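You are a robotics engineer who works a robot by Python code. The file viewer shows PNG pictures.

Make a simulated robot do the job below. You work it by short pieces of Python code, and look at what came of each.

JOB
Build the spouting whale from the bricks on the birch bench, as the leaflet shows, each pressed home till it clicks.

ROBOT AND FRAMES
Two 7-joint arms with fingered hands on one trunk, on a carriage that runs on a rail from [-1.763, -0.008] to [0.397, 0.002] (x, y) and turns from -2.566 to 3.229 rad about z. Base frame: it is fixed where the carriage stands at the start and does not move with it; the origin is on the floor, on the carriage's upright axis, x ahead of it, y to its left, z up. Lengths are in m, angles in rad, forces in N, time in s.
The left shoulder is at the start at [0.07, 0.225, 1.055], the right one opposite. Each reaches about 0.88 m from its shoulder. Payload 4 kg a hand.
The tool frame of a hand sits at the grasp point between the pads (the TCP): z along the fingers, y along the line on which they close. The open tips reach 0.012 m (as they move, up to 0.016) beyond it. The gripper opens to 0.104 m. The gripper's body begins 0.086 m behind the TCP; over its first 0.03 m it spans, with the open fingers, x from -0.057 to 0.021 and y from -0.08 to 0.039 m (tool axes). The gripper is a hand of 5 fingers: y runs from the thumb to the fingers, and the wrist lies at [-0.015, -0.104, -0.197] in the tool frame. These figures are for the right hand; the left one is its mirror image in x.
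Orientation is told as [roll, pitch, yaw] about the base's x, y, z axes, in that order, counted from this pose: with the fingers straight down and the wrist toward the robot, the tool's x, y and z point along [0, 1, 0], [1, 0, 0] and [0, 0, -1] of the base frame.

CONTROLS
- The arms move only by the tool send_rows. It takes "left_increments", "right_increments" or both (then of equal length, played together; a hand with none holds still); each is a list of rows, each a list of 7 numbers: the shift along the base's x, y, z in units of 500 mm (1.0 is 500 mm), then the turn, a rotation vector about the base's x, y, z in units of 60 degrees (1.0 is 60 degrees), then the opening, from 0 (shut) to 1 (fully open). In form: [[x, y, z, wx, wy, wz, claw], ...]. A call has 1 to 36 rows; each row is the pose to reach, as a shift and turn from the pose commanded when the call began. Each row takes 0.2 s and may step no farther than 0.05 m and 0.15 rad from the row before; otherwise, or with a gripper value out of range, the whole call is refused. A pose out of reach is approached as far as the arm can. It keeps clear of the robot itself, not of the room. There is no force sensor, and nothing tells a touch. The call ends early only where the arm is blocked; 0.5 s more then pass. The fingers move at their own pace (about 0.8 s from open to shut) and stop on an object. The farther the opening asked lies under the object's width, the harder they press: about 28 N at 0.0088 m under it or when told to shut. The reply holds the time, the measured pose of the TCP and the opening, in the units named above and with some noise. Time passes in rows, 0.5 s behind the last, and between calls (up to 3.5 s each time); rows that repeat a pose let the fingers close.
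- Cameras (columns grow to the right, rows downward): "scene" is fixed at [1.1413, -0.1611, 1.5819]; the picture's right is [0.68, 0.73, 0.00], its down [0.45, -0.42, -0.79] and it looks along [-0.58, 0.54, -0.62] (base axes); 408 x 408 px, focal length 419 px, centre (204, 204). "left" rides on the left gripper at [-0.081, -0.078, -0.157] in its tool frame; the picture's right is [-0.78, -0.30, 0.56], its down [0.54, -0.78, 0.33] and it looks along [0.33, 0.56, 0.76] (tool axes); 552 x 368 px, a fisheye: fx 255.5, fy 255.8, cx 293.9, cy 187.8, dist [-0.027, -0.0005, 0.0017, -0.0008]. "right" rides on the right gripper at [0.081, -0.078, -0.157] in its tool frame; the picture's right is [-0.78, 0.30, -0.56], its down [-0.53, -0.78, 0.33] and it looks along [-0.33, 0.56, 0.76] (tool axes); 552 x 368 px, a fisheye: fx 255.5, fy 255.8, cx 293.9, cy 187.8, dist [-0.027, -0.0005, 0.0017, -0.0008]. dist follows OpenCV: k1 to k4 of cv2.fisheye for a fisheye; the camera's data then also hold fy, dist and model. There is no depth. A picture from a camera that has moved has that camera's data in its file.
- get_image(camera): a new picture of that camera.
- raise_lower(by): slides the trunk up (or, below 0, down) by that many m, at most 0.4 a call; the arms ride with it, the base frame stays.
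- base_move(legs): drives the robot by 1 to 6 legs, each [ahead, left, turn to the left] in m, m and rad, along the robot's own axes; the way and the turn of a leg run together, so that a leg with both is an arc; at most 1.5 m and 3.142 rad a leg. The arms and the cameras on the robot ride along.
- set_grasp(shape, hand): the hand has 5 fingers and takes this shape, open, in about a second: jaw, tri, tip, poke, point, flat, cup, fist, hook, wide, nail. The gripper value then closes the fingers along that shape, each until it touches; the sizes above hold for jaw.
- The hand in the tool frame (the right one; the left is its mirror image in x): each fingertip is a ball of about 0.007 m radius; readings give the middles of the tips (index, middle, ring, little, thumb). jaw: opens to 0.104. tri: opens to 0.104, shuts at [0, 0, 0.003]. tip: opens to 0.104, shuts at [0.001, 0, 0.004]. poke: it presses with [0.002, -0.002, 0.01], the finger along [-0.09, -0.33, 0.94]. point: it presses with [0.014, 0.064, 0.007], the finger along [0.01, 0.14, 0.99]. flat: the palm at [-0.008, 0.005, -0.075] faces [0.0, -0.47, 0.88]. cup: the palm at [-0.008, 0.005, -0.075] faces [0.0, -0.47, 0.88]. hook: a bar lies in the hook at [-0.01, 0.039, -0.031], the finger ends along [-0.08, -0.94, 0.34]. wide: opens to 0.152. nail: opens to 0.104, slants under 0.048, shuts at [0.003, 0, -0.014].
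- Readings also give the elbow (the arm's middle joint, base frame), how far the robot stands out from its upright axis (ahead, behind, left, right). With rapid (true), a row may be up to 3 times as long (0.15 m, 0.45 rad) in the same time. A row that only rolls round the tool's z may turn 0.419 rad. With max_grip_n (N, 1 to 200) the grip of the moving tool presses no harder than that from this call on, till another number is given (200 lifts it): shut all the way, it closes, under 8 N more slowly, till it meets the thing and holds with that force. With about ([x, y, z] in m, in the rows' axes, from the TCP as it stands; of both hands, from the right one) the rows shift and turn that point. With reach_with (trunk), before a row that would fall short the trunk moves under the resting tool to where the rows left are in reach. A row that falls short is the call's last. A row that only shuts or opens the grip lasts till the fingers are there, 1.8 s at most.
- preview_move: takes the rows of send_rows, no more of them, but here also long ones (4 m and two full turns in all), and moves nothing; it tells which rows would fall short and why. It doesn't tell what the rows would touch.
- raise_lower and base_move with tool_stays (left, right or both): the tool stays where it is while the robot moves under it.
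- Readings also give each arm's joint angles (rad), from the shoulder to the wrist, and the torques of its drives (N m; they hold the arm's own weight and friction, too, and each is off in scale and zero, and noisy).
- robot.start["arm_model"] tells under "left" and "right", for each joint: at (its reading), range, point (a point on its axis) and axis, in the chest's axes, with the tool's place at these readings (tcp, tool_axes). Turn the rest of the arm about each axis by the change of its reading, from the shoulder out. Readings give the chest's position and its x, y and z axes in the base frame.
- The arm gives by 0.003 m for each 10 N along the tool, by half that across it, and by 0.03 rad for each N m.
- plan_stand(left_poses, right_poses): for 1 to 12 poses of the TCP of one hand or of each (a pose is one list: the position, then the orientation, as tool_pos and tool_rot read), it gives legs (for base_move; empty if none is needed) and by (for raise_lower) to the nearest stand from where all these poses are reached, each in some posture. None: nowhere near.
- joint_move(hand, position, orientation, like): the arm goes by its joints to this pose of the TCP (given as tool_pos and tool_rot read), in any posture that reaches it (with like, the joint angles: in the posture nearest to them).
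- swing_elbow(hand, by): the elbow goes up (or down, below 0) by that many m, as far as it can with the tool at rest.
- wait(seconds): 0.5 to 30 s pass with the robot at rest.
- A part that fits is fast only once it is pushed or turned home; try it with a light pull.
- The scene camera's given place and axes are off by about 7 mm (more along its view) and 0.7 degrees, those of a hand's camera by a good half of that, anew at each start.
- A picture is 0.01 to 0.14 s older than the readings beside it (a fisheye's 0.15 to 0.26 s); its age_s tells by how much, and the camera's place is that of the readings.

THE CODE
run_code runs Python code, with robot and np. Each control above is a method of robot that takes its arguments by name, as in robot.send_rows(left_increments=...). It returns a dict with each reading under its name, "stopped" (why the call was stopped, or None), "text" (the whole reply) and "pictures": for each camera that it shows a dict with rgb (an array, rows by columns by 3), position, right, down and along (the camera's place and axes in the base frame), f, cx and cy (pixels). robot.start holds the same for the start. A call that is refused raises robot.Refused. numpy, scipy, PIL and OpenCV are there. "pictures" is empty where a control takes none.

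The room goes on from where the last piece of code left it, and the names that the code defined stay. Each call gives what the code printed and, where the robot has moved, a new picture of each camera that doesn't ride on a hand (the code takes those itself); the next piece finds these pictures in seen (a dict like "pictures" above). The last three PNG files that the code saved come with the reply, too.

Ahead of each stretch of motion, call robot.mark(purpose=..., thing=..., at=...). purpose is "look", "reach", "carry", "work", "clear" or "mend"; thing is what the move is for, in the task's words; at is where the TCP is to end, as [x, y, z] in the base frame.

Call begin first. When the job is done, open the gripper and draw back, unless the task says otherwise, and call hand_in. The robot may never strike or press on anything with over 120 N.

Request:
begin()

```text
The code runs in /workdir/runs/start0.
time_s: 0.0
left_tool_pos: [0.3304, 0.4771, 1.1427]
left_tool_rot: [0.0, 0.001, -0.001]
left_gripper_width: 0.1037
left_shape: jaw
left_fingertips: [[-0.0056, 0.0583, 0.0031], [0.0115, 0.0588, 0.0044], [0.0274, 0.06, 0.0006], [0.0431, 0.0571, -0.0189], [0.0, -0.0585, 0.0023]]
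left_joint angles: [-0.157, 1.546, 1.23, 1.89, 1.696, -1.983, 0.325]
left_joint torques: [4.29, 14.13, 4.49, -0.97, -0.22, 0.69, 0.09]
left_elbow: [0.0765, 0.5636, 1.0641]
right_tool_pos: [0.4928, 0.0164, 1.1852]
right_tool_rot: [0.001, 0.0, 0.0]
right_gripper_width: 0.1037
right_shape: jaw
right_fingertips: [[0.0058, 0.0579, 0.0037], [-0.011, 0.0586, 0.004], [-0.0286, 0.0591, 0.0012], [-0.0427, 0.0573, -0.0195], [0.0006, -0.0596, 0.0024]]
right_joint angles: [2.162, 0.237, -1.285, 1.504, -1.644, 1.84, -1.892]
right_joint torques: [14.57, 3.08, 5.04, -3.24, -0.68, -0.45, 0.02]
right_elbow: [0.3456, -0.2849, 1.2472]
trunk travel left (down, up): [-0.55, 0.39]
robot x, y, heading: [0.0001, 0.0002, -0.0]
stands out: [0.618, 1.983, 0.626, 0.357]
chest position: [0.0004, 0.0003, 1.0562]
chest axes: [[1.0, 0.0, 0.0], [0.0, 1.0, 0.0], [0.0, 0.0, 1.0]]
at 0 s; pictures: scene
```

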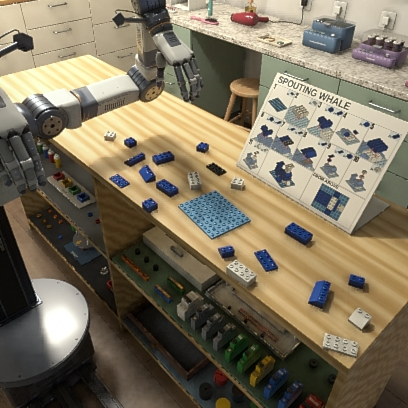

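```python
from PIL import Image
import json
print(robot.start.keys())
print(robot.start['arm_model'])
for k,v in robot.start['pictures'].items():
    print(k,{a:b for a,b in v.items() if a!='rgb'})
def save(p,name,s=1):
    im=Image.fromarray(p['rgb'] if isinstance(p,dict) else p)
    if s!=1: im=im.resize((int(im.width*s),int(im.height*s)),Image.LANCZOS)
    im.save(name)
P={}
for c in ['scene','left','right']:
    r=robot.get_image(camera=c)
    print(r.keys())
    P[c]=r['pictures'][c]
    print({a:b for a,b in P[c].items() if a!='rgb'})
    save(P[c],c+'.png',3 if c=='scene' else 2)
```

```text
dict_keys(['stopped', 'text', 'time_s', 'left_tool_pos', 'left_tool_rot', 'left_gripper_width', 'left_shape', 'left_fingertips', 'left_joint angles', 'left_joint torques', 'left_elbow', 'right_tool_pos', 'right_tool_rot', 'right_gripper_width', 'right_shape', 'right_fingertips', 'right_joint angles', 'right_joint torques', 'right_elbow', 'trunk travel left (down, up)', 'robot x, y, heading', 'stands out', 'chest position', 'chest axes', 'pictures', 'arm_model'])
{'left': {'at': [-0.15673, 1.54689, 1.23116, 1.89019, 1.69611, -1.982, 0.32393], 'range': [[-1.15192, 2.96706], [-0.40143, 2.56563], [-2.56563, 2.56563], [0.03491, 2.51327], [-2.86234, 2.86234], [-2.00713, 2.00713], [-3.00197, 3.00197]], 'point': [[0.07, 0.155, 0.0], [0.07, 0.225, 0.0], [0.0696, 0.327, -0.0024], [0.0782, 0.5653, 0.0095], [0.1276, 0.5545, 0.1008], [0.2262, 0.4909, 0.284], [0.2593, 0.4909, 0.2401]], 'axis': [[0.0, -1.0, 0.0], [0.9877, 0.0, -0.1561], [0.0037, -0.9997, 0.0237], [0.8793, -0.008, -0.4762], [-0.4533, 0.2924, -0.842], [-0.2547, -0.9478, -0.192], [-0.6018, -0.0001, 0.7986]], 'slides': [False, False, False, False, False, False, False], 'tcp': [0.3307, 0.4759, 0.0868], 'tool_axes': [[0.0005, 1.0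, 0.0004], [1.0, -0.0005, 0.0], [0.0, 0.0004, -1.0]]}, 'right': {'at': [2.16211, 0.23667, -1.28456, 1.50395, -1.64393, 1.83975, -1.89106], 'range': [[-1.15192, 2.96706], [-0.40143, 2.56563], [-2.56563, 2.56563], [0.03491, 2.51327], [-2.86234, 2.86234], [-2.00713, 2.00713], [-3.00197, 3.00197]], 'point': [[0.07, -0.155, 0.0], [0.07, -0.225, 0.0], [0.1523, -0.2489, 0.0553], [0.345, -0.2861, 0.1915], [0.3695, -0.1983, 0.2423], [0.3876, 0.0008, 0.3283], [0.4207, 0.0008, 0.2843]], 'axis': [[0.0, -1.0, 0.0], [0.5575, 0.0, -0.8302], [0.807, -0.2345, 0.542], [-0.5898, -0.2745, 0.7595], [0.0831, 0.9148, 0.3952], [-0.758, 0.3154, -0.5709], [0.6016, 0.0, -0.7988]], 'slides': [False, False, False, False, False, False, False], 'tcp': [0.492, 0.0158, 0.131], 'tool_axes': [[0.0005, 1.0, 0.0003], [1.0, -0.0005, -0.0003], [-0.0003, 0.0003, -1.0]]}}
scene {'position': array([ 1.1413, -0.1611,  1.5819]), 'right': array([0.6811, 0.7321, 0.    ]), 'down': array([ 0.4528, -0.4213, -0.7858]), 'along': array([-0.5753,  0.5353, -0.6185]), 'f': 419.2, 'cx': 204.0, 'cy': 204.0, 'age_s': 0.042}
right {'position': array([0.4152, 0.0969, 1.3427]), 'right': array([ 0.2954, -0.7765,  0.5565]), 'down': array([-0.7774, -0.534 , -0.3324]), 'along': array([ 0.5553, -0.3344, -0.7614]), 'f': 255.5, 'cx': 293.9, 'cy': 187.8, 'fy': 255.8, 'dist': array([-0.027 , -0.0005,  0.0017, -0.0008]), 'model': 'fisheye', 'age_s': 0.226}
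left {'position': array([0.253 , 0.3953, 1.2986]), 'right': array([-0.297 , -0.7766, -0.5555]), 'down': array([-0.7772,  0.5346, -0.3319]), 'along': array([ 0.5548,  0.3331, -0.7624]), 'f': 255.5, 'cx': 293.9, 'cy': 187.8, 'fy': 255.8, 'dist': array([-0.027 , -0.0005,  0.0017, -0.0008]), 'model': 'fisheye', 'age_s': 0.18}
dict_keys(['stopped', 'text', 'taken', 'pictures'])
{'position': array([ 1.1413, -0.1611,  1.5819]), 'right': array([0.6811, 0.7321, 0.    ]), 'down': array([ 0.4528, -0.4213, -0.7858]), 'along': array([-0.5753,  0.5353, -0.6185]), 'f': 419.2, 'cx': 204.0, 'cy': 204.0, 'age_s': 0.042}
dict_keys(['stopped', 'text', 'taken', 'pictures'])
{'position': array([0.253 , 0.3953, 1.2986]), 'right': array([-0.297 , -0.7766, -0.5555]), 'down': array([-0.7772,  0.5346, -0.3319]), 'along': array([ 0.5548,  0.3331, -0.7624]), 'f': 255.5, 'cx': 293.9, 'cy': 187.8, 'fy': 255.8, 'dist': array([-0.027 , -0.0005,  0.0017, -0.0008]), 'model': 'fisheye', 'age_s': 0.18}
dict_keys(['stopped', 'text', 'taken', 'pictures'])
{'position': array([0.4152, 0.0969, 1.3427]), 'right': array([ 0.2954, -0.7765,  0.5565]), 'down': array([-0.7774, -0.534 , -0.3324]), 'along': array([ 0.5553, -0.3344, -0.7614]), 'f': 255.5, 'cx': 293.9, 'cy': 187.8, 'fy': 255.8, 'dist': array([-0.027 , -0.0005,  0.0017, -0.0008]), 'model': 'fisheye', 'age_s': 0.226}
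at 0 s; pictures: scene.png, left.png, right.png
```

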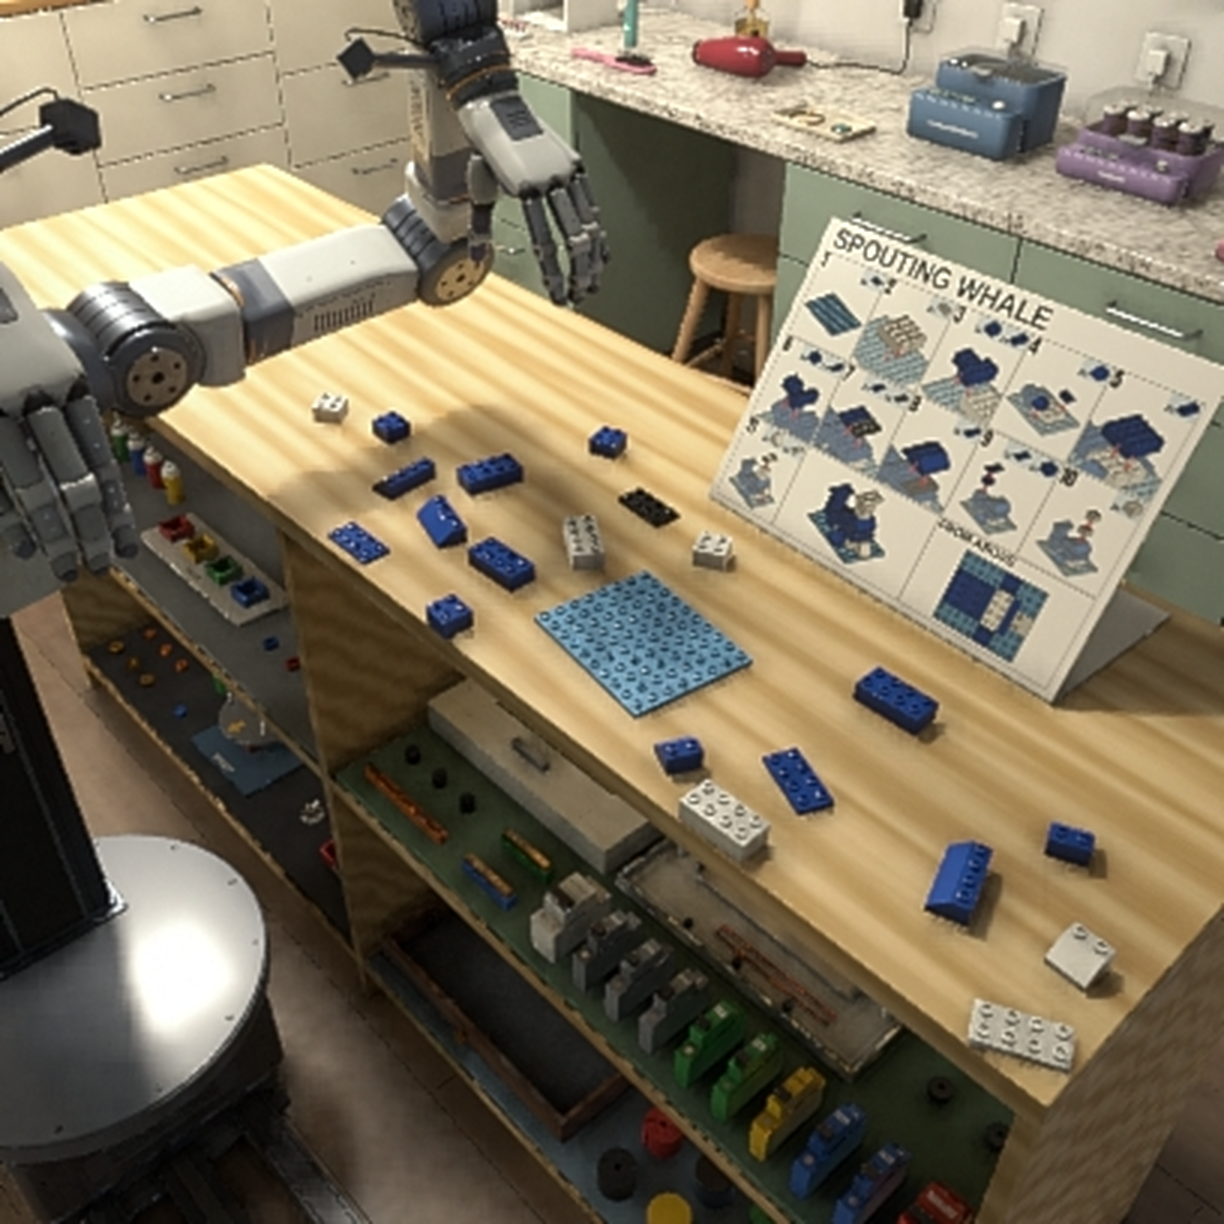

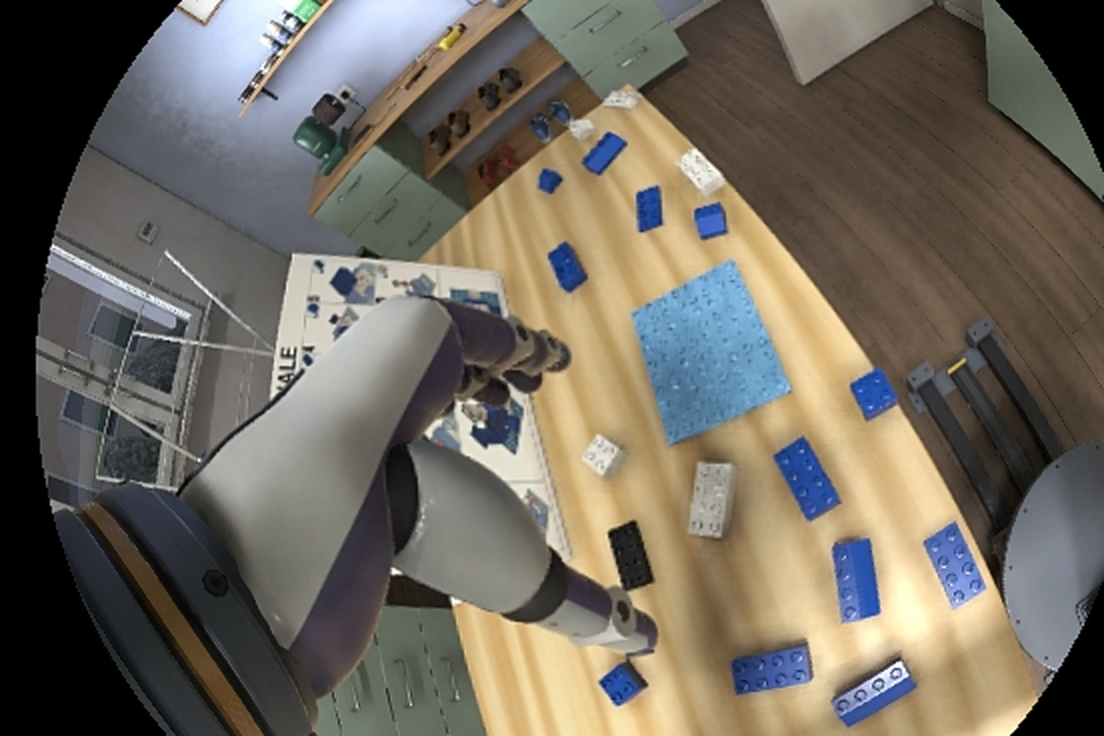

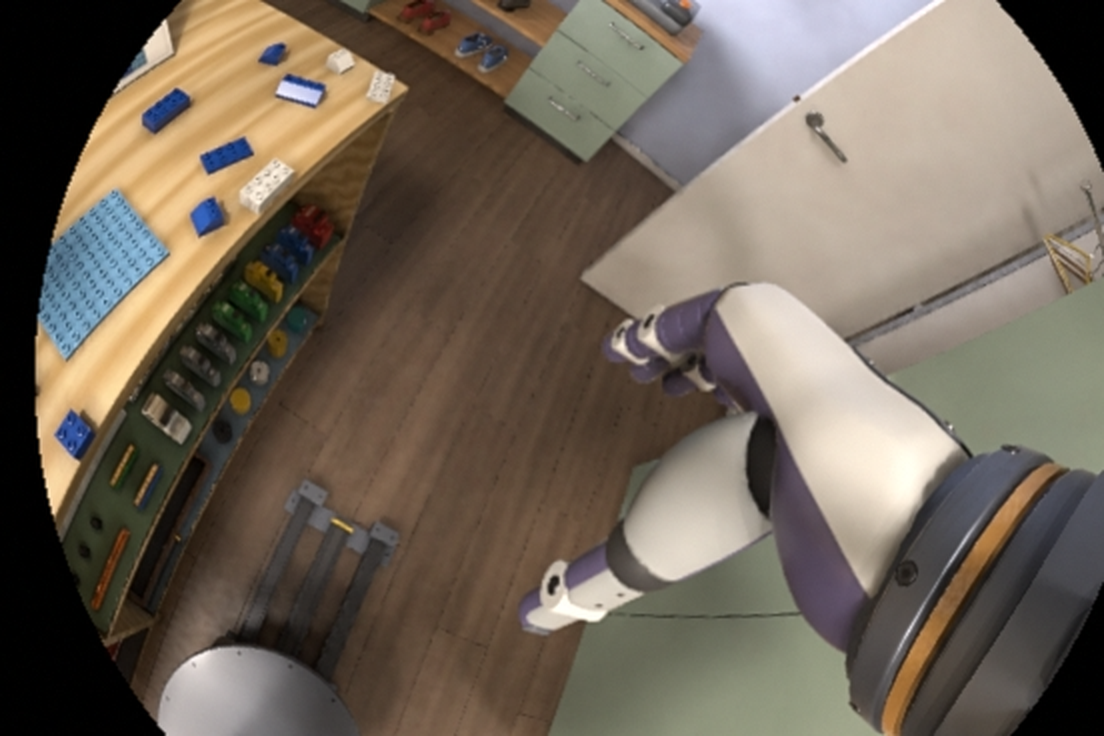

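```python
import cv2
from scipy.spatial.transform import Rotation as Rot
def camR(p): return np.stack([p['right'],p['down'],p['along']],1)
def ray(p,u,v):
    if p.get('model')=='fisheye':
        x=(u-p['cx'])/p['f']; y=(v-p['cy'])/p['fy']
        td=np.hypot(x,y); k=p['dist']; th=td
        for i in range(20):
            th=td/(1+k[0]*th**2+k[1]*th**4+k[2]*th**6+k[3]*th**8)
        d=np.array([np.sin(th)*x/max(td,1e-9),np.sin(th)*y/max(td,1e-9),np.cos(th)])
    else:
        d=np.array([(u-p['cx'])/p['f'],(v-p['cy'])/p['f'],1.]); d/=np.linalg.norm(d)
    d=camR(p)@d
    return d/np.linalg.norm(d)
def proj(p,X):
    X=np.asarray(X,float); c=(X-p['position'])@camR(p)
    if p.get('model')=='fisheye':
        r=np.hypot(c[...,0],c[...,1]); th=np.arctan2(r,c[...,2]); k=p['dist']
        td=th*(1+k[0]*th**2+k[1]*th**4+k[2]*th**6+k[3]*th**8)
        s=td/np.maximum(r,1e-12)
        return np.stack([p['cx']+p['f']*s*c[...,0],p['cy']+p['fy']*s*c[...,1]],-1)
    return np.stack([p['cx']+p['f']*c[...,0]/c[...,2],p['cy']+p['f']*c[...,1]/c[...,2]],-1)
def onz(p,u,v,z):
    d=ray(p,u,v); return p['position']+d*(z-p['position'][2])/d[2]
def tri(obs):
    A=np.zeros((3,3));b=np.zeros(3)
    for p,u,v in obs:
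        d=ray(p,u,v);M=np.eye(3)-np.outer(d,d);A+=M;b+=M@p['position']
    X=np.linalg.solve(A,b)
    return X,[np.round(proj(p,X)-[u,v],1) for p,u,v in obs]
S,L,R_=P['scene'],P['left'],P['right']
# baseplate corners
for s,l in [((535,618),(790,390)),((645,570),(669,443)),((752,659),(632,313)),((637,714),(734,260))]:
    print(tri([(S,s[0]/3,s[1]/3),(L,l[0]/2,l[1]/2)]))
print(tri([(S,1043/3,1104/3),(L,630/2,84/2),(R_,408/2,88/2)]))
ims=[robot.get_image(camera='scene')['pictures']['scene']['rgb'].astype(float) for i in range(12)]
Savg=dict(S); Savg['rgb']=np.mean(ims,0).round().astype(np.uint8)
print(np.std(ims,0).mean())
src=np.float32([[833,217],[1260,378],[1054,700],[710,496]])/3-0.33
dst=np.float32([[0,0],[1200,0],[1200,900],[0,900]])
H=cv2.getPerspectiveTransform(src,dst)
save(cv2.warpPerspective(Savg['rgb'],H,(1200,900),flags=cv2.INTER_CUBIC),'leaf.png')
```

```text
(array([0.42960701, 0.40489249, 0.86150725]), [array([ 0.2, -0.1]), array([ 0.3, -0. ])])
(array([0.44748246, 0.52941838, 0.86424689]), [array([ 0.4, -0.2]), array([ 0.7, -0. ])])
(array([0.60577658, 0.5071949 , 0.86294429]), [array([ 0.3, -0.2]), array([ 0.5, -0. ])])
(array([0.58717925, 0.38200825, 0.86210541]), [array([-0.3,  0.1]), array([-0.4,  0. ])])
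(array([1.01461116, 0.32495221, 0.8566075 ]), [array([0.9, 1.1]), array([ 1.4, -1. ]), array([-1.8, -0.8])])
0.7226695981519836
at 0 s; pictures: leaf.png
```

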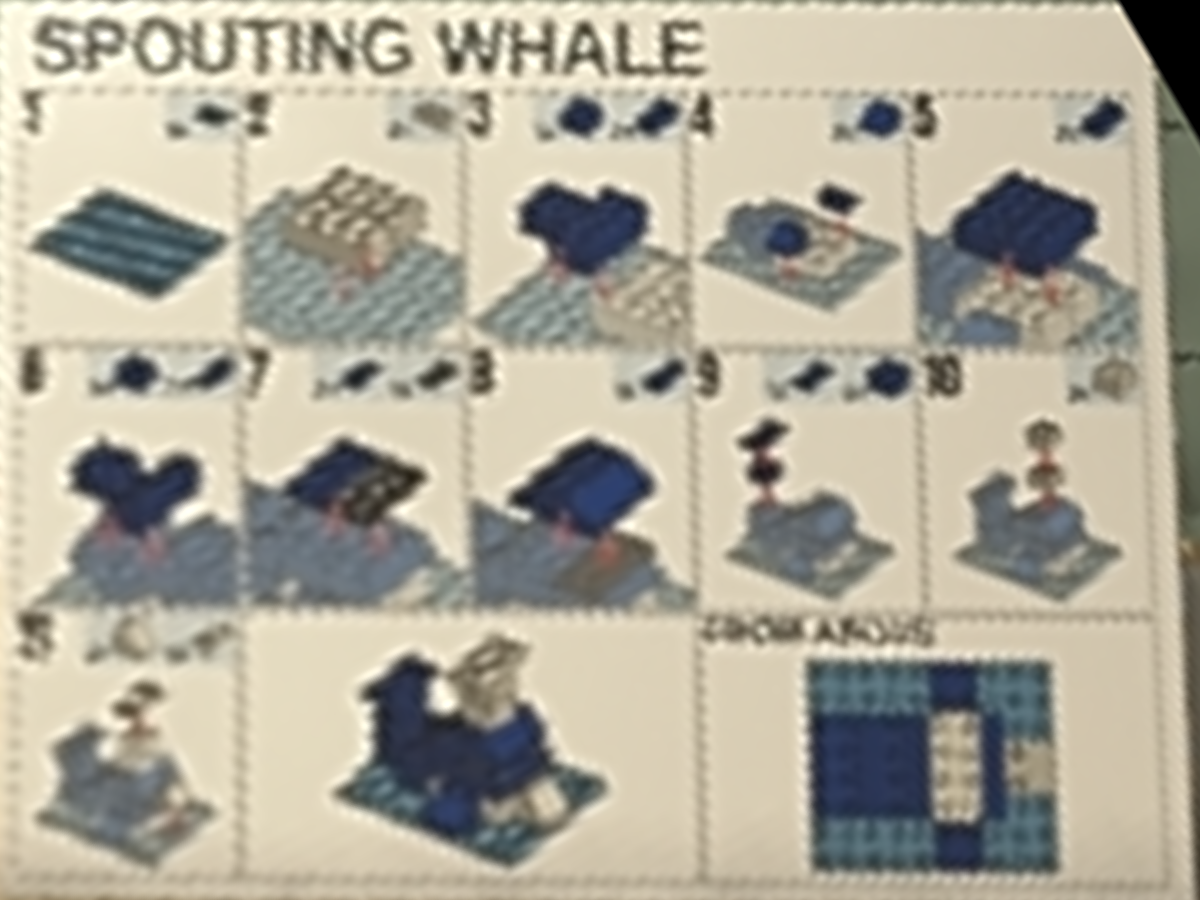

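```python
def ortho(p,x0,x1,y0,y1,z,res=0.001,interp=cv2.INTER_CUBIC):
    xs=np.arange(x0,x1,res); ys=np.arange(y1,y0,-res)
    X,Y=np.meshgrid(xs,ys); W=np.stack([X,Y,np.full_like(X,z)],-1)
    uv=proj(p,W).astype(np.float32)
    return cv2.remap(p['rgb'],uv[...,0],uv[...,1],interp)
def grid(im,x0,y1,res,step=0.05):
    im=im.copy();h,w=im.shape[:2]
    for x in np.arange(np.ceil(x0/step)*step,x0+w*res,step):
        c=int(round((x-x0)/res)); cv2.line(im,(c,0),(c,8),(255,0,0),1); cv2.putText(im,'%.2f'%x,(c-14,20),0,0.35,(255,0,0),1)
    for y in np.arange(np.floor(y1/step)*step,y1-h*res,-step):
        r=int(round((y1-y)/res)); cv2.line(im,(0,r),(8,r),(255,0,0),1); cv2.putText(im,'%.2f'%y,(10,r+4),0,0.35,(255,0,0),1)
    return im
def avgpic(c,n=6):
    ps=[robot.get_image(camera=c)['pictures'][c] for i in range(n)]
    p=dict(ps[-1]); p['rgb']=np.mean([q['rgb'] for q in ps],0).round().astype(np.uint8)
    for k in ['position','right','down','along']: p[k]=np.mean([q[k] for q in ps],0)
    return p
L0=avgpic('left');R0=avgpic('right')
a=grid(ortho(L0,-0.05,1.1,0.28,0.8,0.872,0.0008),-0.05,0.8,0.0008)
b=grid(ortho(Savg,-0.05,1.1,0.28,0.8,0.872,0.0008),-0.05,0.8,0.0008)
save(np.vstack([a,b]),'top.png')
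for s in [(710,496),(1054,700),(1168,617)]: print(onz(S,s[0]/3,s[1]/3,0.857))
print(tri([(S,1260/3,378/3),(L,293/2,254/2)]))
print(tri([(S,1054/3,700/3),(L,500/2,272/2)]))
print(tri([(S,710/3,496/3),(L,572/2,560/2)]))
for s in [(268,164),(0,232),(150,420),(1224,650),(1224,900),(1043,1104)]: print(onz(S,s[0]/3,s[1]/3,0.857))
```

```text
[0.39254029 0.67690142 0.857     ]
[0.81384074 0.66028297 0.857     ]
[0.82367032 0.83862499 0.857     ]
(array([0.83630831, 0.8193045 , 1.1184046 ]), [array([ 0.6, -1.4]), array([1.2, 0.1])])
(array([0.81572912, 0.65724193, 0.86148991]), [array([ 0.4, -0.4]), array([ 0.5, -0. ])])
(array([0.39038625, 0.680176  , 0.85515331]), [array([ 0.2, -0.2]), array([ 0.4, -0. ])])
[-0.83469938  0.87757993  0.857     ]
[-0.84390843  0.42164081  0.857     ]
[-0.15957666  0.31972087  0.857     ]
[0.88151108 0.83084558 0.857     ]
[1.01405708 0.56074492 0.857     ]
[1.01233292 0.32537643 0.857     ]
at 0 s; pictures: top.png
```

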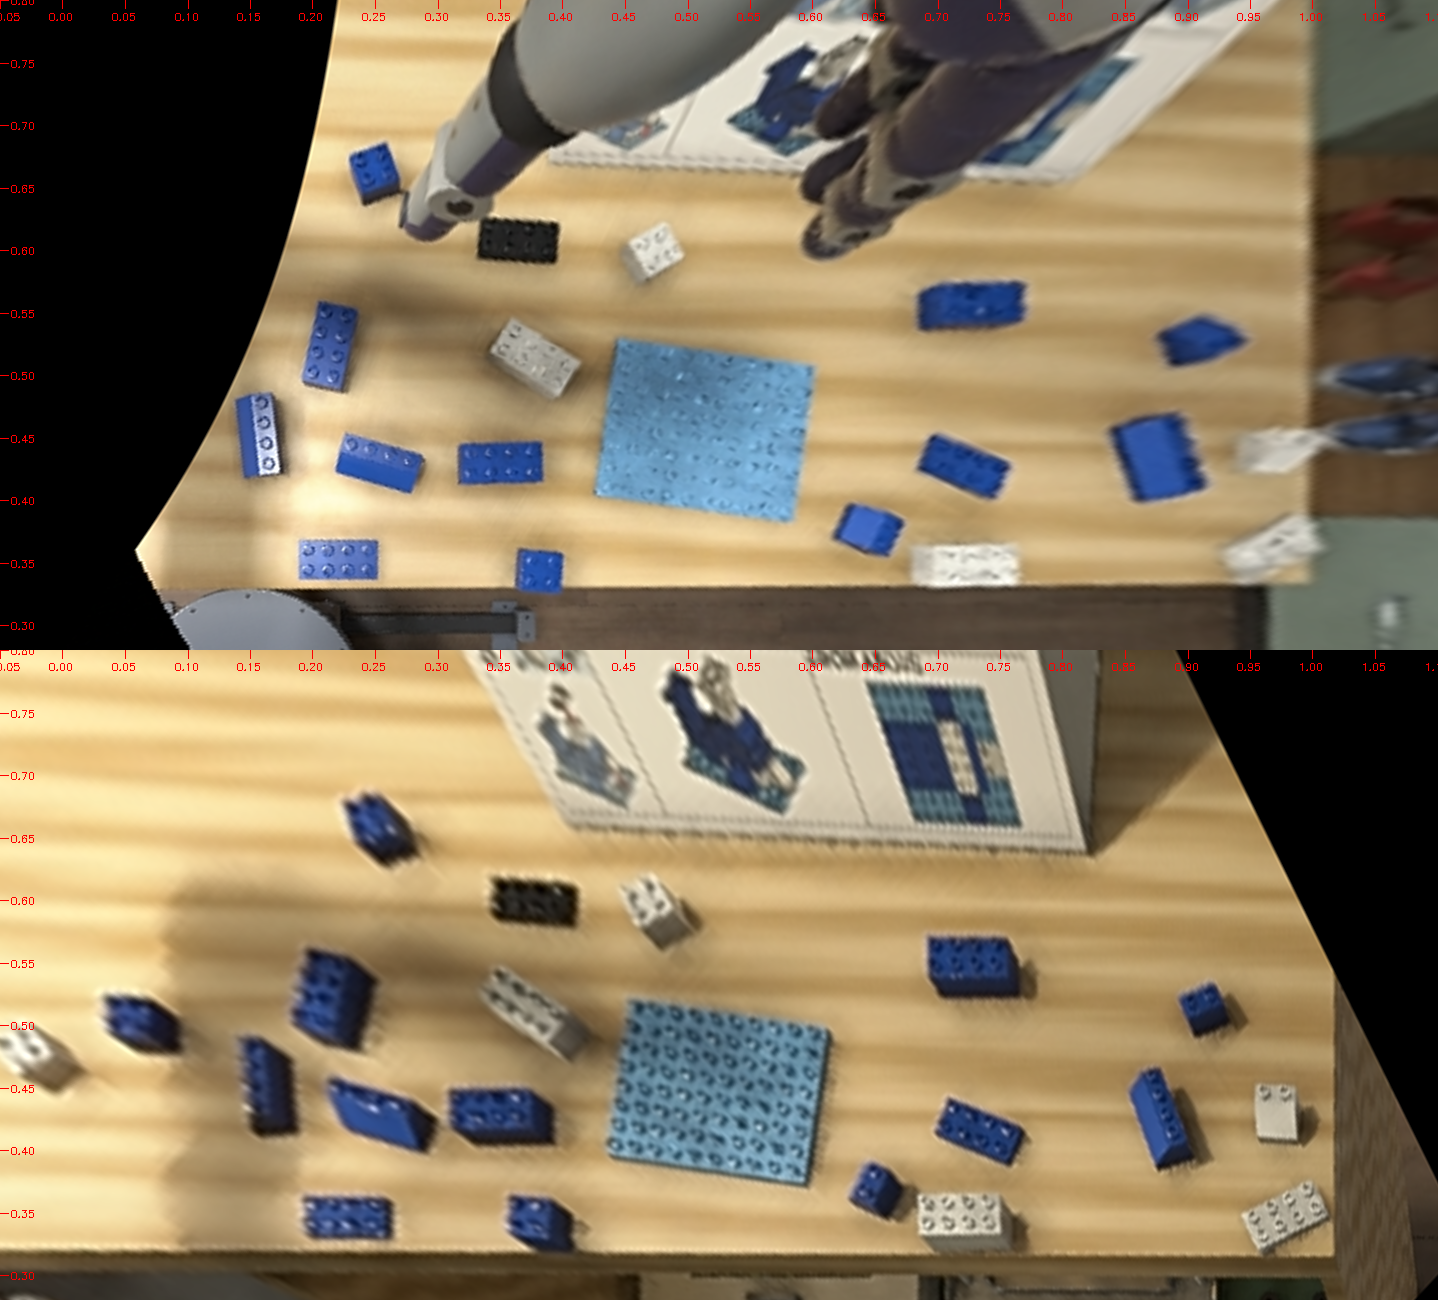

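```python
from scipy.optimize import least_squares
AM=robot.start['arm_model']
def fk(hand,q,chest=np.zeros(3),head=0.):
    m=AM[hand]; Rr=np.eye(3); t=np.zeros(3); pts=[]
    for i in range(7):
        a=np.array(m['axis'][i]);a/=np.linalg.norm(a); p=np.array(m['point'][i])
        pts.append(Rr@p+t)
        Ri=Rot.from_rotvec(a*(q[i]-m['at'][i])).as_matrix()
        t=Rr@(p-Ri@p)+t; Rr=Rr@Ri
    Rh=Rot.from_euler('z',head).as_matrix()
    return Rh@(Rr@np.array(m['tcp'])+t)+chest, Rh@Rr@np.array(m['tool_axes']).T, np.array(pts)@Rh.T+chest
RD=np.array([[0,1,0],[1,0,0],[0,0,-1.]]).T
def rpy2R(r): return Rot.from_euler('xyz',r).as_matrix()@RD
def R2rpy(R): return Rot.from_matrix(R@RD.T).as_euler('xyz')
def ik(hand,pos,R,q0,chest,head,w=0.003):
    rg=np.array(AM[hand]['range']); q0=np.clip(q0,rg[:,0]+1e-3,rg[:,1]-1e-3)
    def f(q):
        p,Rq,_=fk(hand,q,chest,head)
        return np.r_[(p-pos),0.2*Rot.from_matrix(Rq@R.T).as_rotvec(),w*(q-q0)]
    s=least_squares(f,q0,bounds=(rg[:,0],rg[:,1]))
    return s.x,np.linalg.norm(s.fun[:6]),np.min(np.minimum(s.x-rg[:,0],rg[:,1]-s.x))
np.set_printoptions(precision=4,suppress=True,linewidth=160)
for hz in [1.056,1.2,1.3,1.4]:
  for hand in ['left','right']:
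    rg=np.array(AM[hand]['range']);mid=rg.mean(1)
    for yaw in [-1.57,-0.78,0,0.78,1.57]:
        q,e,m=ik(hand,np.array([0.52,0.455,0.9]),rpy2R([0,0,1.43+yaw]),0.5*(mid+np.array(AM[hand]['at'])),np.array([0.39,0,hz]),np.pi/2)
        print(hz,hand,yaw,np.round(q,2),round(e,4),round(m,2),np.round(fk(hand,q,np.array([0.39,0,hz]),np.pi/2)[2][3],2))
poses_r=[[0.52,0.455,0.9,0,0,1.43],[0.975,0.345,0.87,0,0,0.5],[0.73,0.555,0.87,0,0,0.0],[0.91,0.52,0.87,0,0,1.0]]
poses_l=[[0.52,0.455,0.9,0,0,1.43],[-0.02,0.48,0.87,0,0,1.57],[0.25,0.66,0.87,0,0,1.57],[0.38,0.345,0.87,0,0,1.57]]
print(robot.plan_stand(left_poses=poses_l,right_poses=poses_r)['text'])
```

```text
1.056 left -1.57 [ 1.01 -0.08 -0.72  1.6   1.16 -1.75 -0.43] 0.0001 0.26 [0.21 0.36 0.89]
1.056 left -0.78 [ 0.95 -0.08 -0.82  1.86  0.67 -1.8   0.34] 0.0001 0.21 [0.21 0.35 0.87]
1.056 left 0 [ 1.2  -0.08 -1.14  1.83  0.57 -2.01  1.27] 0.0003 0.0 [0.21 0.39 0.94]
1.056 left 0.78 [ 1.7  -0.2  -1.56  1.54  1.22 -2.01  2.27] 0.0003 0.0 [0.25 0.4  1.1 ]
1.056 left 1.57 [ 1.89 -0.38 -1.81  1.13  1.81 -2.01  2.84] 0.0003 0.0 [0.31 0.36 1.15]
1.056 right -1.57 [ 1.91  0.37 -1.84  1.82 -1.33  2.01 -0.05] 0.0001 0.0 [0.72 0.38 1.16]
1.056 right -0.78 [ 1.83  0.51 -1.7   2.13 -1.77  1.97 -0.69] 0.0001 0.04 [0.76 0.37 1.13]
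1.056 right 0 [ 1.67  0.78 -1.53  2.33 -2.08  1.67 -1.49] 0.0001 0.18 [0.84 0.32 1.08]
1.056 right 0.78 [ 1.44  0.99 -1.27  2.28 -1.89  1.24 -2.47] 0.0001 0.24 [0.89 0.27 1.04]
1.056 right 1.57 [ 2.41  0.77 -2.47  2.28 -1.57  0.39 -3.  ] 0.0652 0.0 [0.84 0.25 1.23]
1.2 left -1.57 [ 0.74 -0.02 -0.8   1.56  0.99 -1.56 -0.64] 0.0001 0.38 [0.19 0.31 0.96]
1.2 left -0.78 [ 0.61 -0.02 -0.87  1.82  0.43 -1.54  0.16] 0.0001 0.38 [0.19 0.27 0.93]
1.2 left 0 [ 0.5  -0.21 -0.94  1.79 -0.19 -1.8   0.76] 0.0001 0.19 [0.25 0.24 0.92]
1.2 left 0.78 [ 1.27 -0.19 -1.6   1.5   0.77 -2.01  2.22] 0.0003 0.0 [0.25 0.38 1.1 ]
1.2 left 1.57 [ 1.45 -0.38 -1.77  1.08  1.39 -2.01  2.88] 0.0003 0.0 [0.31 0.38 1.16]
1.2 right -1.57 [ 1.57  0.35 -1.88  1.78 -1.63  1.91  0.01] 0.0001 0.1 [0.71 0.4  1.19]
1.2 right -0.78 [ 1.56  0.47 -1.9   2.08 -2.1   1.83 -0.58] 0.0001 0.18 [0.75 0.38 1.19]
1.2 right 0 [ 1.38  0.76 -1.75  2.28 -2.52  1.53 -1.39] 0.0002 0.23 [0.84 0.32 1.15]
1.2 right 0.78 [ 1.2   1.   -1.52  2.23 -2.31  0.98 -2.4 ] 0.0001 0.29 [0.89 0.26 1.13]
1.2 right 1.57 [ 2.06  0.69 -2.57  2.12 -1.85  0.18 -3.  ] 0.0359 0.0 [0.82 0.32 1.31]
1.3 left -1.57 [ 0.6  -0.03 -0.81  1.42  0.9  -1.41 -0.83] 0.0001 0.37 [0.19 0.27 1.03]
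1.3 left -0.78 [ 0.42 -0.01 -0.86  1.68  0.32 -1.31  0.03] 0.0001 0.39 [0.18 0.22 1.  ]
1.3 left 0 [ 0.3  -0.19 -0.9   1.65 -0.33 -1.51  0.73] 0.0001 0.21 [0.24 0.18 0.99]
1.3 left 0.78 [ 0.38 -0.39 -0.93  1.36 -0.59 -1.87  1.44] 0.0002 0.01 [0.31 0.2  1.02]
1.3 left 1.57 [ 1.09 -0.4  -1.63  0.9   0.9  -2.01  2.75] 0.0014 0.0 [0.32 0.34 1.16]
1.3 right -1.57 [ 1.38  0.31 -1.94  1.64 -1.81  1.81 -0.01] 0.0001 0.2 [0.7  0.39 1.23]
1.3 right -0.78 [ 1.36  0.43 -2.    1.94 -2.3   1.73 -0.55] 0.0001 0.28 [0.74 0.38 1.23]
1.3 right 0 [ 1.18  0.72 -1.84  2.12 -2.77  1.41 -1.34] 0.0002 0.09 [0.82 0.32 1.19]
1.3 right 0.78 [ 1.04  0.93 -1.63  2.07 -2.57  0.81 -2.32] 0.0001 0.3 [0.88 0.26 1.19]
1.3 right 1.57 [ 1.78  0.63 -2.57  1.92 -1.99  0.05 -3.  ] 0.0224 0.0 [0.81 0.35 1.34]
1.4 left -1.57 [ 0.49 -0.09 -0.76  1.17  0.83 -1.25 -1.07] 0.0001 0.31 [0.21 0.24 1.11]
1.4 left -0.78 [ 0.3  -0.05 -0.81  1.45  0.25 -1.04 -0.12] 0.0001 0.35 [0.2  0.18 1.08]
1.4 left 0 [ 0.17 -0.22 -0.82  1.42 -0.44 -1.2   0.75] 0.0002 0.19 [0.25 0.14 1.08]
1.4 left 0.78 [ 0.31 -0.39 -0.89  1.1  -0.64 -1.6   1.57] 0.0002 0.01 [0.31 0.18 1.11]
1.4 left 1.57 [ 0.85 -0.4  -1.54  0.75  0.58 -1.83  2.65] 0.0165 0.0 [0.32 0.3  1.2 ]
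1.4 right -1.57 [ 1.18  0.23 -1.99  1.41 -1.96  1.68 -0.07] 0.0001 0.32 [0.68 0.38 1.27]
1.4 right -0.78 [ 1.17  0.36 -2.05  1.7  -2.47  1.59 -0.55] 0.0001 0.4 [0.72 0.36 1.26]
1.4 right 0 [ 1.26  0.52 -2.23  1.88 -2.86  1.2  -1.  ] 0.0004 0.0 [0.77 0.35 1.3 ]
1.4 right 0.78 [ 0.87  0.83 -1.66  1.83 -2.77  0.64 -2.26] 0.0002 0.09 [0.85 0.25 1.24]
1.4 right 1.57 [ 1.53  0.51 -2.57  1.6  -2.82 -0.17 -2.22] 0.0002 0.0 [0.77 0.37 1.37]
legs: [[0.2955, 0.0014, 0.0], [0.0, 0.0, 1.571]]
by: 0.0
at 0 s; pictures: scene
```

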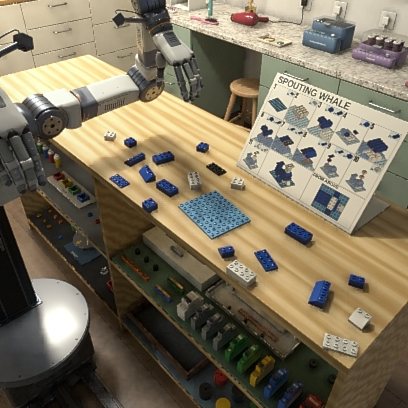

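```python
robot.mark(purpose="reach",thing="bricks on the birch bench",at=[0.37,0.49,1.185])
r=robot.base_move(legs=[[0.385,0.002,0]]); print(r['text'])
L1=avgpic('left');R1=avgpic('right')
save(L1,'l.png',2)
r=robot.base_move(legs=[[0,0,1.571]]); print(r['text'])
L2=avgpic('left');R2=avgpic('right')
save(np.vstack([L2['rgb'],R2['rgb']]),'r.png',2)
```

```text
time_s: 2.6
left_tool_pos: [0.7128, 0.4804, 1.142]
left_tool_rot: [-0.001, -0.001, 0.01]
left_gripper_width: 0.1037
left_shape: jaw
left_fingertips: [[-0.0056, 0.0583, 0.0031], [0.0115, 0.0588, 0.0044], [0.0274, 0.06, 0.0006], [0.0431, 0.0571, -0.0189], [0.0, -0.0585, 0.0023]]
left_joint angles: [-0.157, 1.546, 1.23, 1.89, 1.696, -1.983, 0.325]
left_joint torques: [4.71, 13.84, 4.38, -0.46, -0.27, 0.77, 0.1]
left_elbow: [0.4614, 0.5671, 1.0651]
right_tool_pos: [0.8786, 0.0237, 1.1857]
right_tool_rot: [0.002, -0.002, 0.011]
right_gripper_width: 0.1037
right_shape: jaw
right_fingertips: [[0.0058, 0.0579, 0.0037], [-0.011, 0.0586, 0.004], [-0.0286, 0.0591, 0.0012], [-0.0427, 0.0573, -0.0195], [0.0006, -0.0596, 0.0024]]
right_joint angles: [2.162, 0.236, -1.285, 1.504, -1.644, 1.84, -1.892]
right_joint torques: [14.61, 3.47, 4.72, -3.07, -0.75, -0.5, 0.1]
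right_elbow: [0.7382, -0.2778, 1.246]
trunk travel left (down, up): [-0.55, 0.39]
robot x, y, heading: [0.3899, 0.0023, 0.009]
stands out: [0.566, 2.372, 0.626, 0.356]
chest position: [0.3882, 0.0033, 1.055]
chest axes: [[0.9999, 0.0106, 0.0014], [-0.0106, 0.9999, -0.0001], [-0.0014, 0.0001, 1.0]]
time_s: 6.7
left_tool_pos: [-0.0994, 0.3125, 1.1406]
left_tool_rot: [-0.001, -0.002, 1.609]
left_gripper_width: 0.1037
left_shape: jaw
left_fingertips: [[-0.0056, 0.0583, 0.0031], [0.0115, 0.0588, 0.0044], [0.0274, 0.06, 0.0006], [0.0431, 0.0571, -0.0189], [0.0, -0.0585, 0.0023]]
left_joint angles: [-0.157, 1.546, 1.232, 1.89, 1.696, -1.981, 0.325]
left_joint torques: [4.07, 14.92, 4.25, -0.98, -0.22, 0.64, 0.08]
left_elbow: [-0.1788, 0.0573, 1.0643]
right_tool_pos: [0.3539, 0.492, 1.1856]
right_tool_rot: [-0.001, 0.001, 1.609]
right_gripper_width: 0.1037
right_shape: jaw
right_fingertips: [[0.0058, 0.0579, 0.0037], [-0.011, 0.0586, 0.004], [-0.0286, 0.0591, 0.0012], [-0.0427, 0.0573, -0.0195], [0.0006, -0.0596, 0.0024]]
right_joint angles: [2.162, 0.236, -1.285, 1.503, -1.644, 1.84, -1.892]
right_joint torques: [14.15, 3.24, 5.23, -2.9, -0.67, -0.5, 0.06]
right_elbow: [0.6622, 0.3569, 1.2443]
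trunk travel left (down, up): [-0.55, 0.39]
robot x, y, heading: [0.3876, -0.0011, 1.611]
stands out: [0.568, 0.228, 2.375, 0.356]
chest position: [0.3884, 0.0015, 1.0556]
chest axes: [[-0.0396, 0.9992, 0.0001], [-0.9992, -0.0396, -0.0003], [-0.0003, -0.0002, 1.0]]
at 7 s; pictures: scene, l.png, r.png
```

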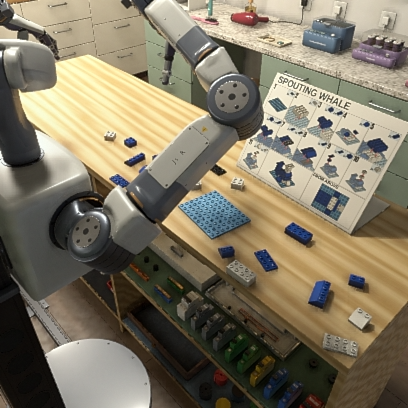

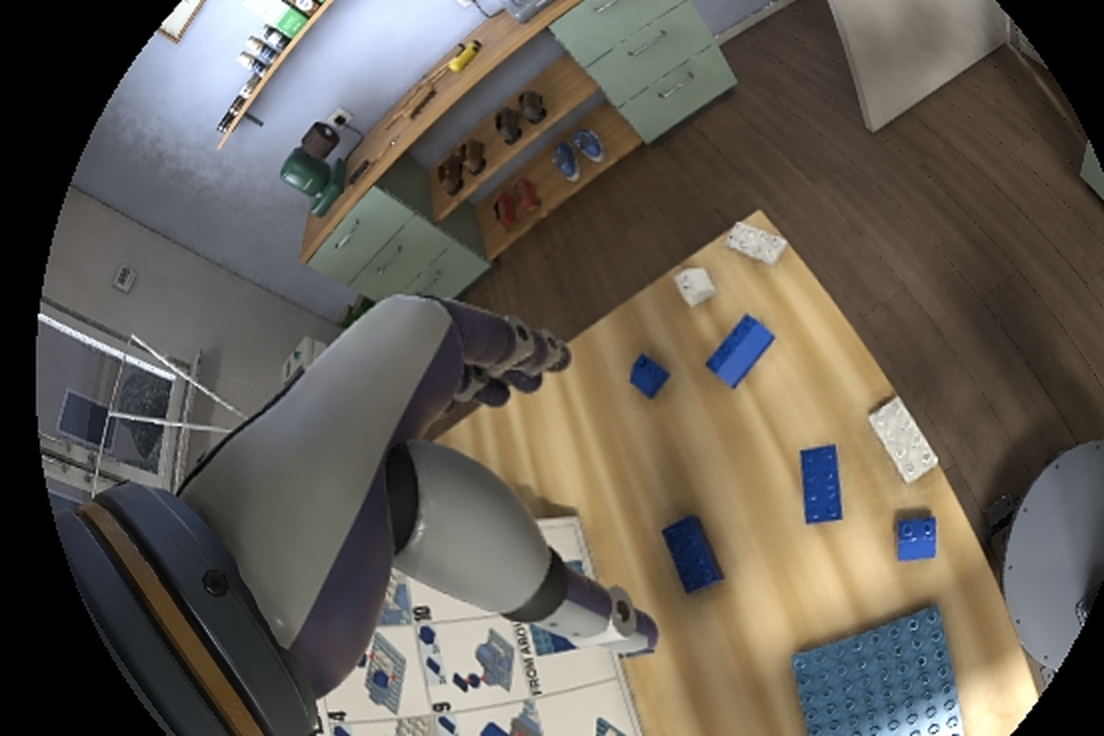

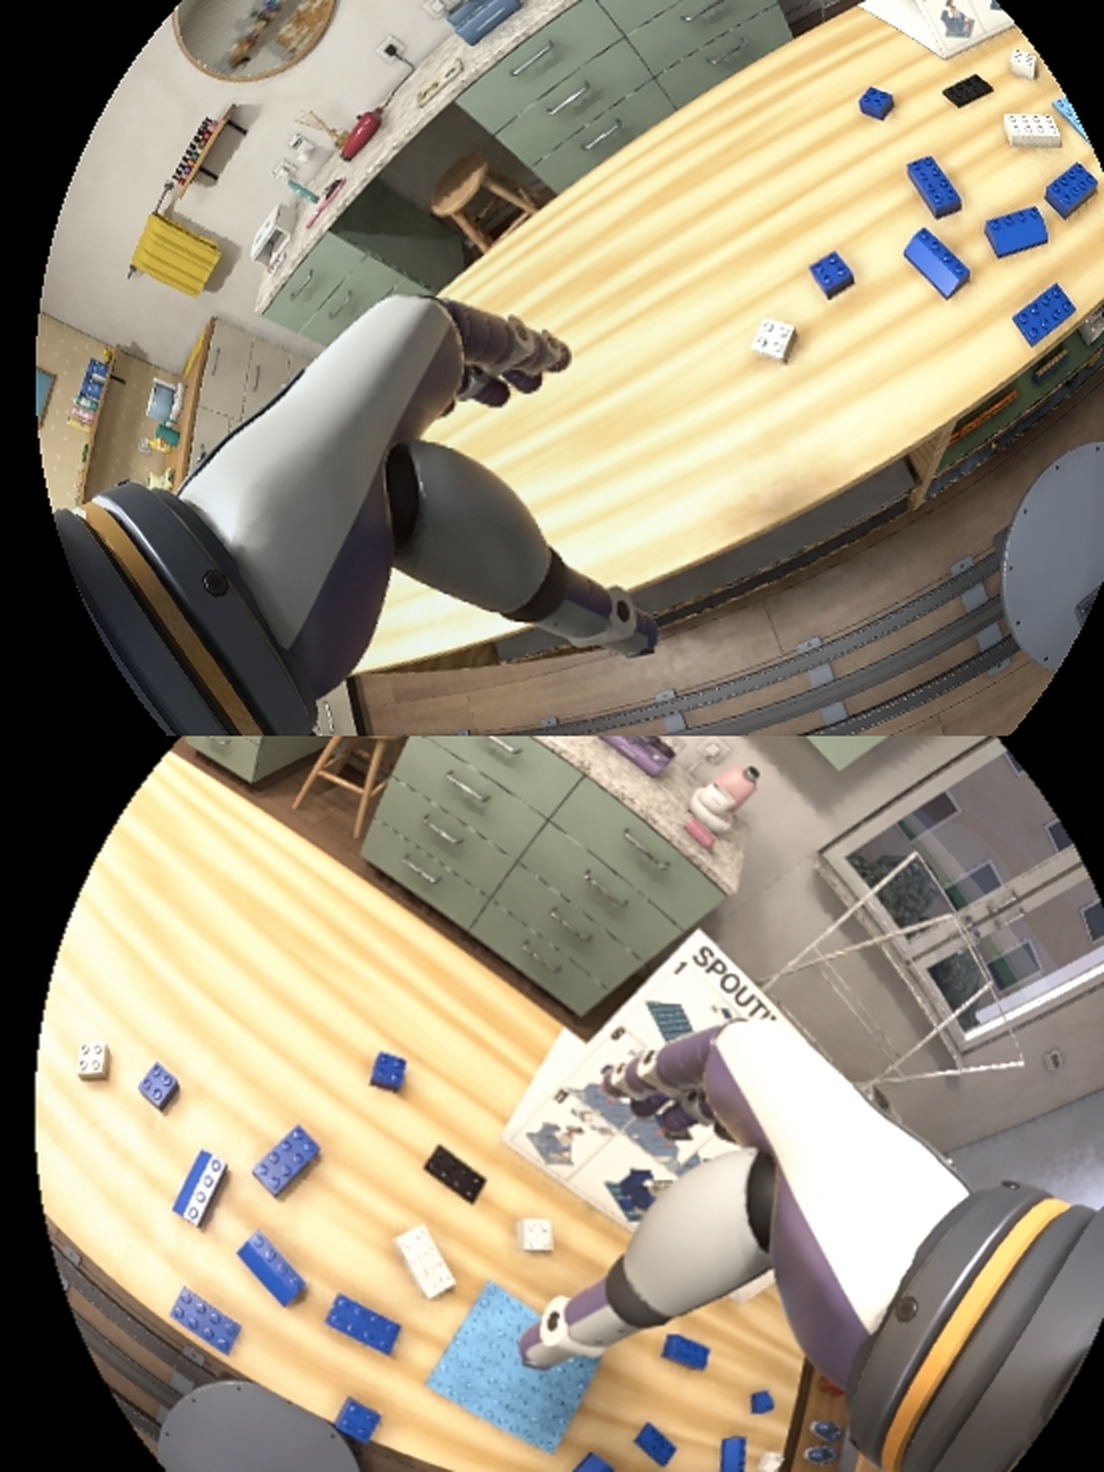

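```python
LF0=np.array([0.391,0.679,0.857]); LFu=np.array([0.815,0.659,0.857])-LF0; LFv=np.array([0.836,0.819,1.118])-np.array([0.815,0.659,0.857])
LFv=LFv-LFu*(LFv@LFu)/(LFu@LFu)
LFn=np.cross(LFu,LFv);LFn/=np.linalg.norm(LFn);print(LFn,np.linalg.norm(LFu),np.linalg.norm(LFv))
CAM={'right':(np.array([0.081,-0.078,-0.157]),np.array([[-0.78,0.30,-0.56],[-0.53,-0.78,0.33],[-0.33,0.56,0.76]]).T),
     'left':(np.array([-0.081,-0.078,-0.157]),np.array([[-0.78,-0.30,0.56],[0.54,-0.78,0.33],[0.33,0.56,0.76]]).T)}
for h in CAM:
    p=robot.start['pictures'][h]; Rt=rpy2R(robot.start[h+'_tool_rot']); 
    CAM[h]=(Rt.T@(p['position']-np.array(robot.start[h+'_tool_pos'])),Rt.T@camR(p)); print(CAM[h])
def vcam(h,pos,R):
    p={k:v for k,v in R0.items() if k!='rgb'}; Rc=R@CAM[h][1]
    p.update(position=pos+R@CAM[h][0],right=Rc[:,0],down=Rc[:,1],along=Rc[:,2]); return p
mask=np.zeros((368,552),np.uint8); cv2.circle(mask,(294,188),272,1,-1)
cv2.fillPoly(mask,[(np.array([(595,340),(640,305),(720,280),(790,275),(970,440),(1104,450),(1104,736),(840,736),(760,540),(600,630),(520,640),(510,595),(600,530),(640,440),(700,410),(620,390)])/2).astype(np.int32)],0)
mask[0]=0;mask[-1]=0
from scipy.ndimage import distance_transform_edt as edt, map_coordinates
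pad=np.pad(mask,300); sd=edt(pad)-edt(1-pad)
hp=np.array([[x,y,z] for x in(-0.058,0.024) for y in (-0.07,0.074) for z in (0.011,-0.06)]+[[0.081,-0.078,-0.157],[-0.015,-0.104,-0.197]]); hr=np.array([0]*8+[0.035,0.065])
def score(x,a0,a1,b0,b1,v=False):
    pos=x[:3];R=rpy2R(x[3:]);c=vcam('right',pos,R)
    A,B=np.meshgrid(np.linspace(a0,a1,4),np.linspace(b0,b1,4)); W=LF0+A.reshape(-1,1)*LFu+B.reshape(-1,1)*LFv
    uv=proj(c,W); du=proj(c,W+LFu/np.linalg.norm(LFu)*.001)-uv; dv=proj(c,W+LFv/np.linalg.norm(LFv)*.001)-uv
    s=np.linalg.svd(np.stack([du,dv],-1),compute_uv=False); res=s[:,1]**.7*s[:,0]**.3
    vis=map_coordinates(sd,[uv[:,1]+300,uv[:,0]+300],order=1,mode='nearest')
    H=pos+hp@R.T; cl=((H-LF0)@LFn-hr).min(); ct=(H[:,2]-hr).min()-0.857
    ang=np.linalg.norm(Rot.from_matrix(R@rpy2R([0,0,1.2]).T).as_rotvec())
    if v: print(np.round(res,2),vis.min(),cl,ct,ang)
    return -(0.5*res.min()+0.5*res.mean())+0.01*np.maximum(4-vis,0).sum()+100*max(0.03-cl,0)+100*max(0.06-ct,0)+0.15*ang**2
from scipy.optimize import minimize
looks=[]
for reg in [(0.02,0.45,0.3,0.88),(0.35,0.72,0.3,0.88),(0.6,0.95,0.3,0.88),(0.02,0.95,0.04,0.88),(0.02,0.5,0.04,0.3)]:
    best=None
    for t in range(4):
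        x0=np.r_[0.5+0.3*reg[0]+0.1,0.55,1.0,0,0,1.0]+np.random.randn(6)*[.03,.03,.03,.2,.2,.3]
        s=minimize(score,x0,args=reg,method='Nelder-Mead',options=dict(maxfev=1500,initial_simplex=np.vstack([x0,x0+np.diag([.05,.05,.05,.3,.3,.3])])))
        if best is None or s.fun<best.fun: best=s
    print(reg,best.x);score(best.x,*reg,True);looks.append(best.x)
    print(ik('right',best.x[:3],rpy2R(best.x[3:]),np.array([1.36,0.43,-2.,1.94,-2.3,1.73,-0.55]),np.array([0.388,0,1.3]),1.611))
```

```text
[-0.0401 -0.8504  0.5246] 0.424471436023674 0.3065638973229185
(array([ 0.0807, -0.0776, -0.1574]), array([[-0.7759, -0.5343, -0.3352],
       [ 0.2954, -0.7774,  0.5553],
       [-0.5573,  0.3319,  0.7611]]))
(array([-0.0819, -0.0775, -0.1558]), array([[-0.7769,  0.5338,  0.3337],
       [-0.2957, -0.7774,  0.5552],
       [ 0.5558,  0.3327,  0.7618]]))
(0.02, 0.45, 0.3, 0.88) [ 0.6015  0.6686  1.0097  0.128  -0.4422  1.0274]
[0.92 1.02 1.01 0.89 1.   1.11 1.1  0.97 1.   1.11 1.1  0.97 0.91 1.   1.   0.89] 3.6410958081798936 0.030613870090221325 0.10617383941588221 0.4808189260397185
(array([ 1.6614,  0.6209, -2.1939,  1.7602, -2.7565,  1.338 , -0.9109]), np.float64(4.548026851593697e-05), np.float64(0.10584006572261062))
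(0.35, 0.72, 0.3, 0.88) [ 0.7368  0.6759  1.0228  0.0409 -0.5409  1.0222]
[1.   1.08 1.06 0.94 1.12 1.2  1.16 1.03 1.12 1.2  1.16 1.03 1.01 1.08 1.06 0.94] 4.002239106531874 0.03000021075656151 0.11827558173388597 0.5666176534743044
(array([ 1.8313,  0.7794, -2.4711,  1.7464, -2.8623,  1.1951, -0.8724]), np.float64(0.00012111456522957872), np.float64(1.021405182655144e-14))
(0.6, 0.95, 0.3, 0.88) [ 0.8417  0.671   1.0216  0.0627 -0.5454  0.997 ]
[1.01 1.08 1.07 0.96 1.12 1.2  1.18 1.05 1.12 1.2  1.18 1.05 1.01 1.08 1.07 0.96] 4.002078671569393 0.03017193037603946 0.11575317401287899 0.5783958078271813
(array([ 1.915 ,  0.9414, -2.5656,  1.648 , -2.8623,  0.9701, -0.944 ]), np.float64(0.014489605375259042), np.float64(4.440892098500626e-16))
(0.02, 0.95, 0.04, 0.88) [ 0.6855  0.5793  1.0278  0.2273 -0.3347  1.1572]
[0.53 0.65 0.66 0.54 0.58 0.73 0.75 0.6  0.58 0.75 0.77 0.61 0.55 0.69 0.71 0.58] 4.000000351256311 0.10787509494078659 0.12538767098322956 0.4021967712980951
(array([ 1.4982,  1.2084, -1.897 ,  2.1069, -2.8623,  1.0757, -1.2477]), np.float64(0.005519999789646007), np.float64(4.440892098500626e-16))
(0.02, 0.5, 0.04, 0.3) [ 0.6276  0.6188  0.9535 -0.215  -0.3112  1.3358]
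[0.88 1.   1.01 0.88 0.92 1.05 1.05 0.91 0.95 1.08 1.08 0.94 0.96 1.1  1.1  0.95] 4.002240826824151 0.030000877665942855 0.060002699868999754 0.38970812753292233
(array([ 1.6777,  0.6255, -2.3382,  1.8151, -2.7097,  1.2689, -1.1654]), np.float64(5.928399051919481e-05), np.float64(0.15263915401781736))
at 7 s; pictures: none, as the robot has not moved
```

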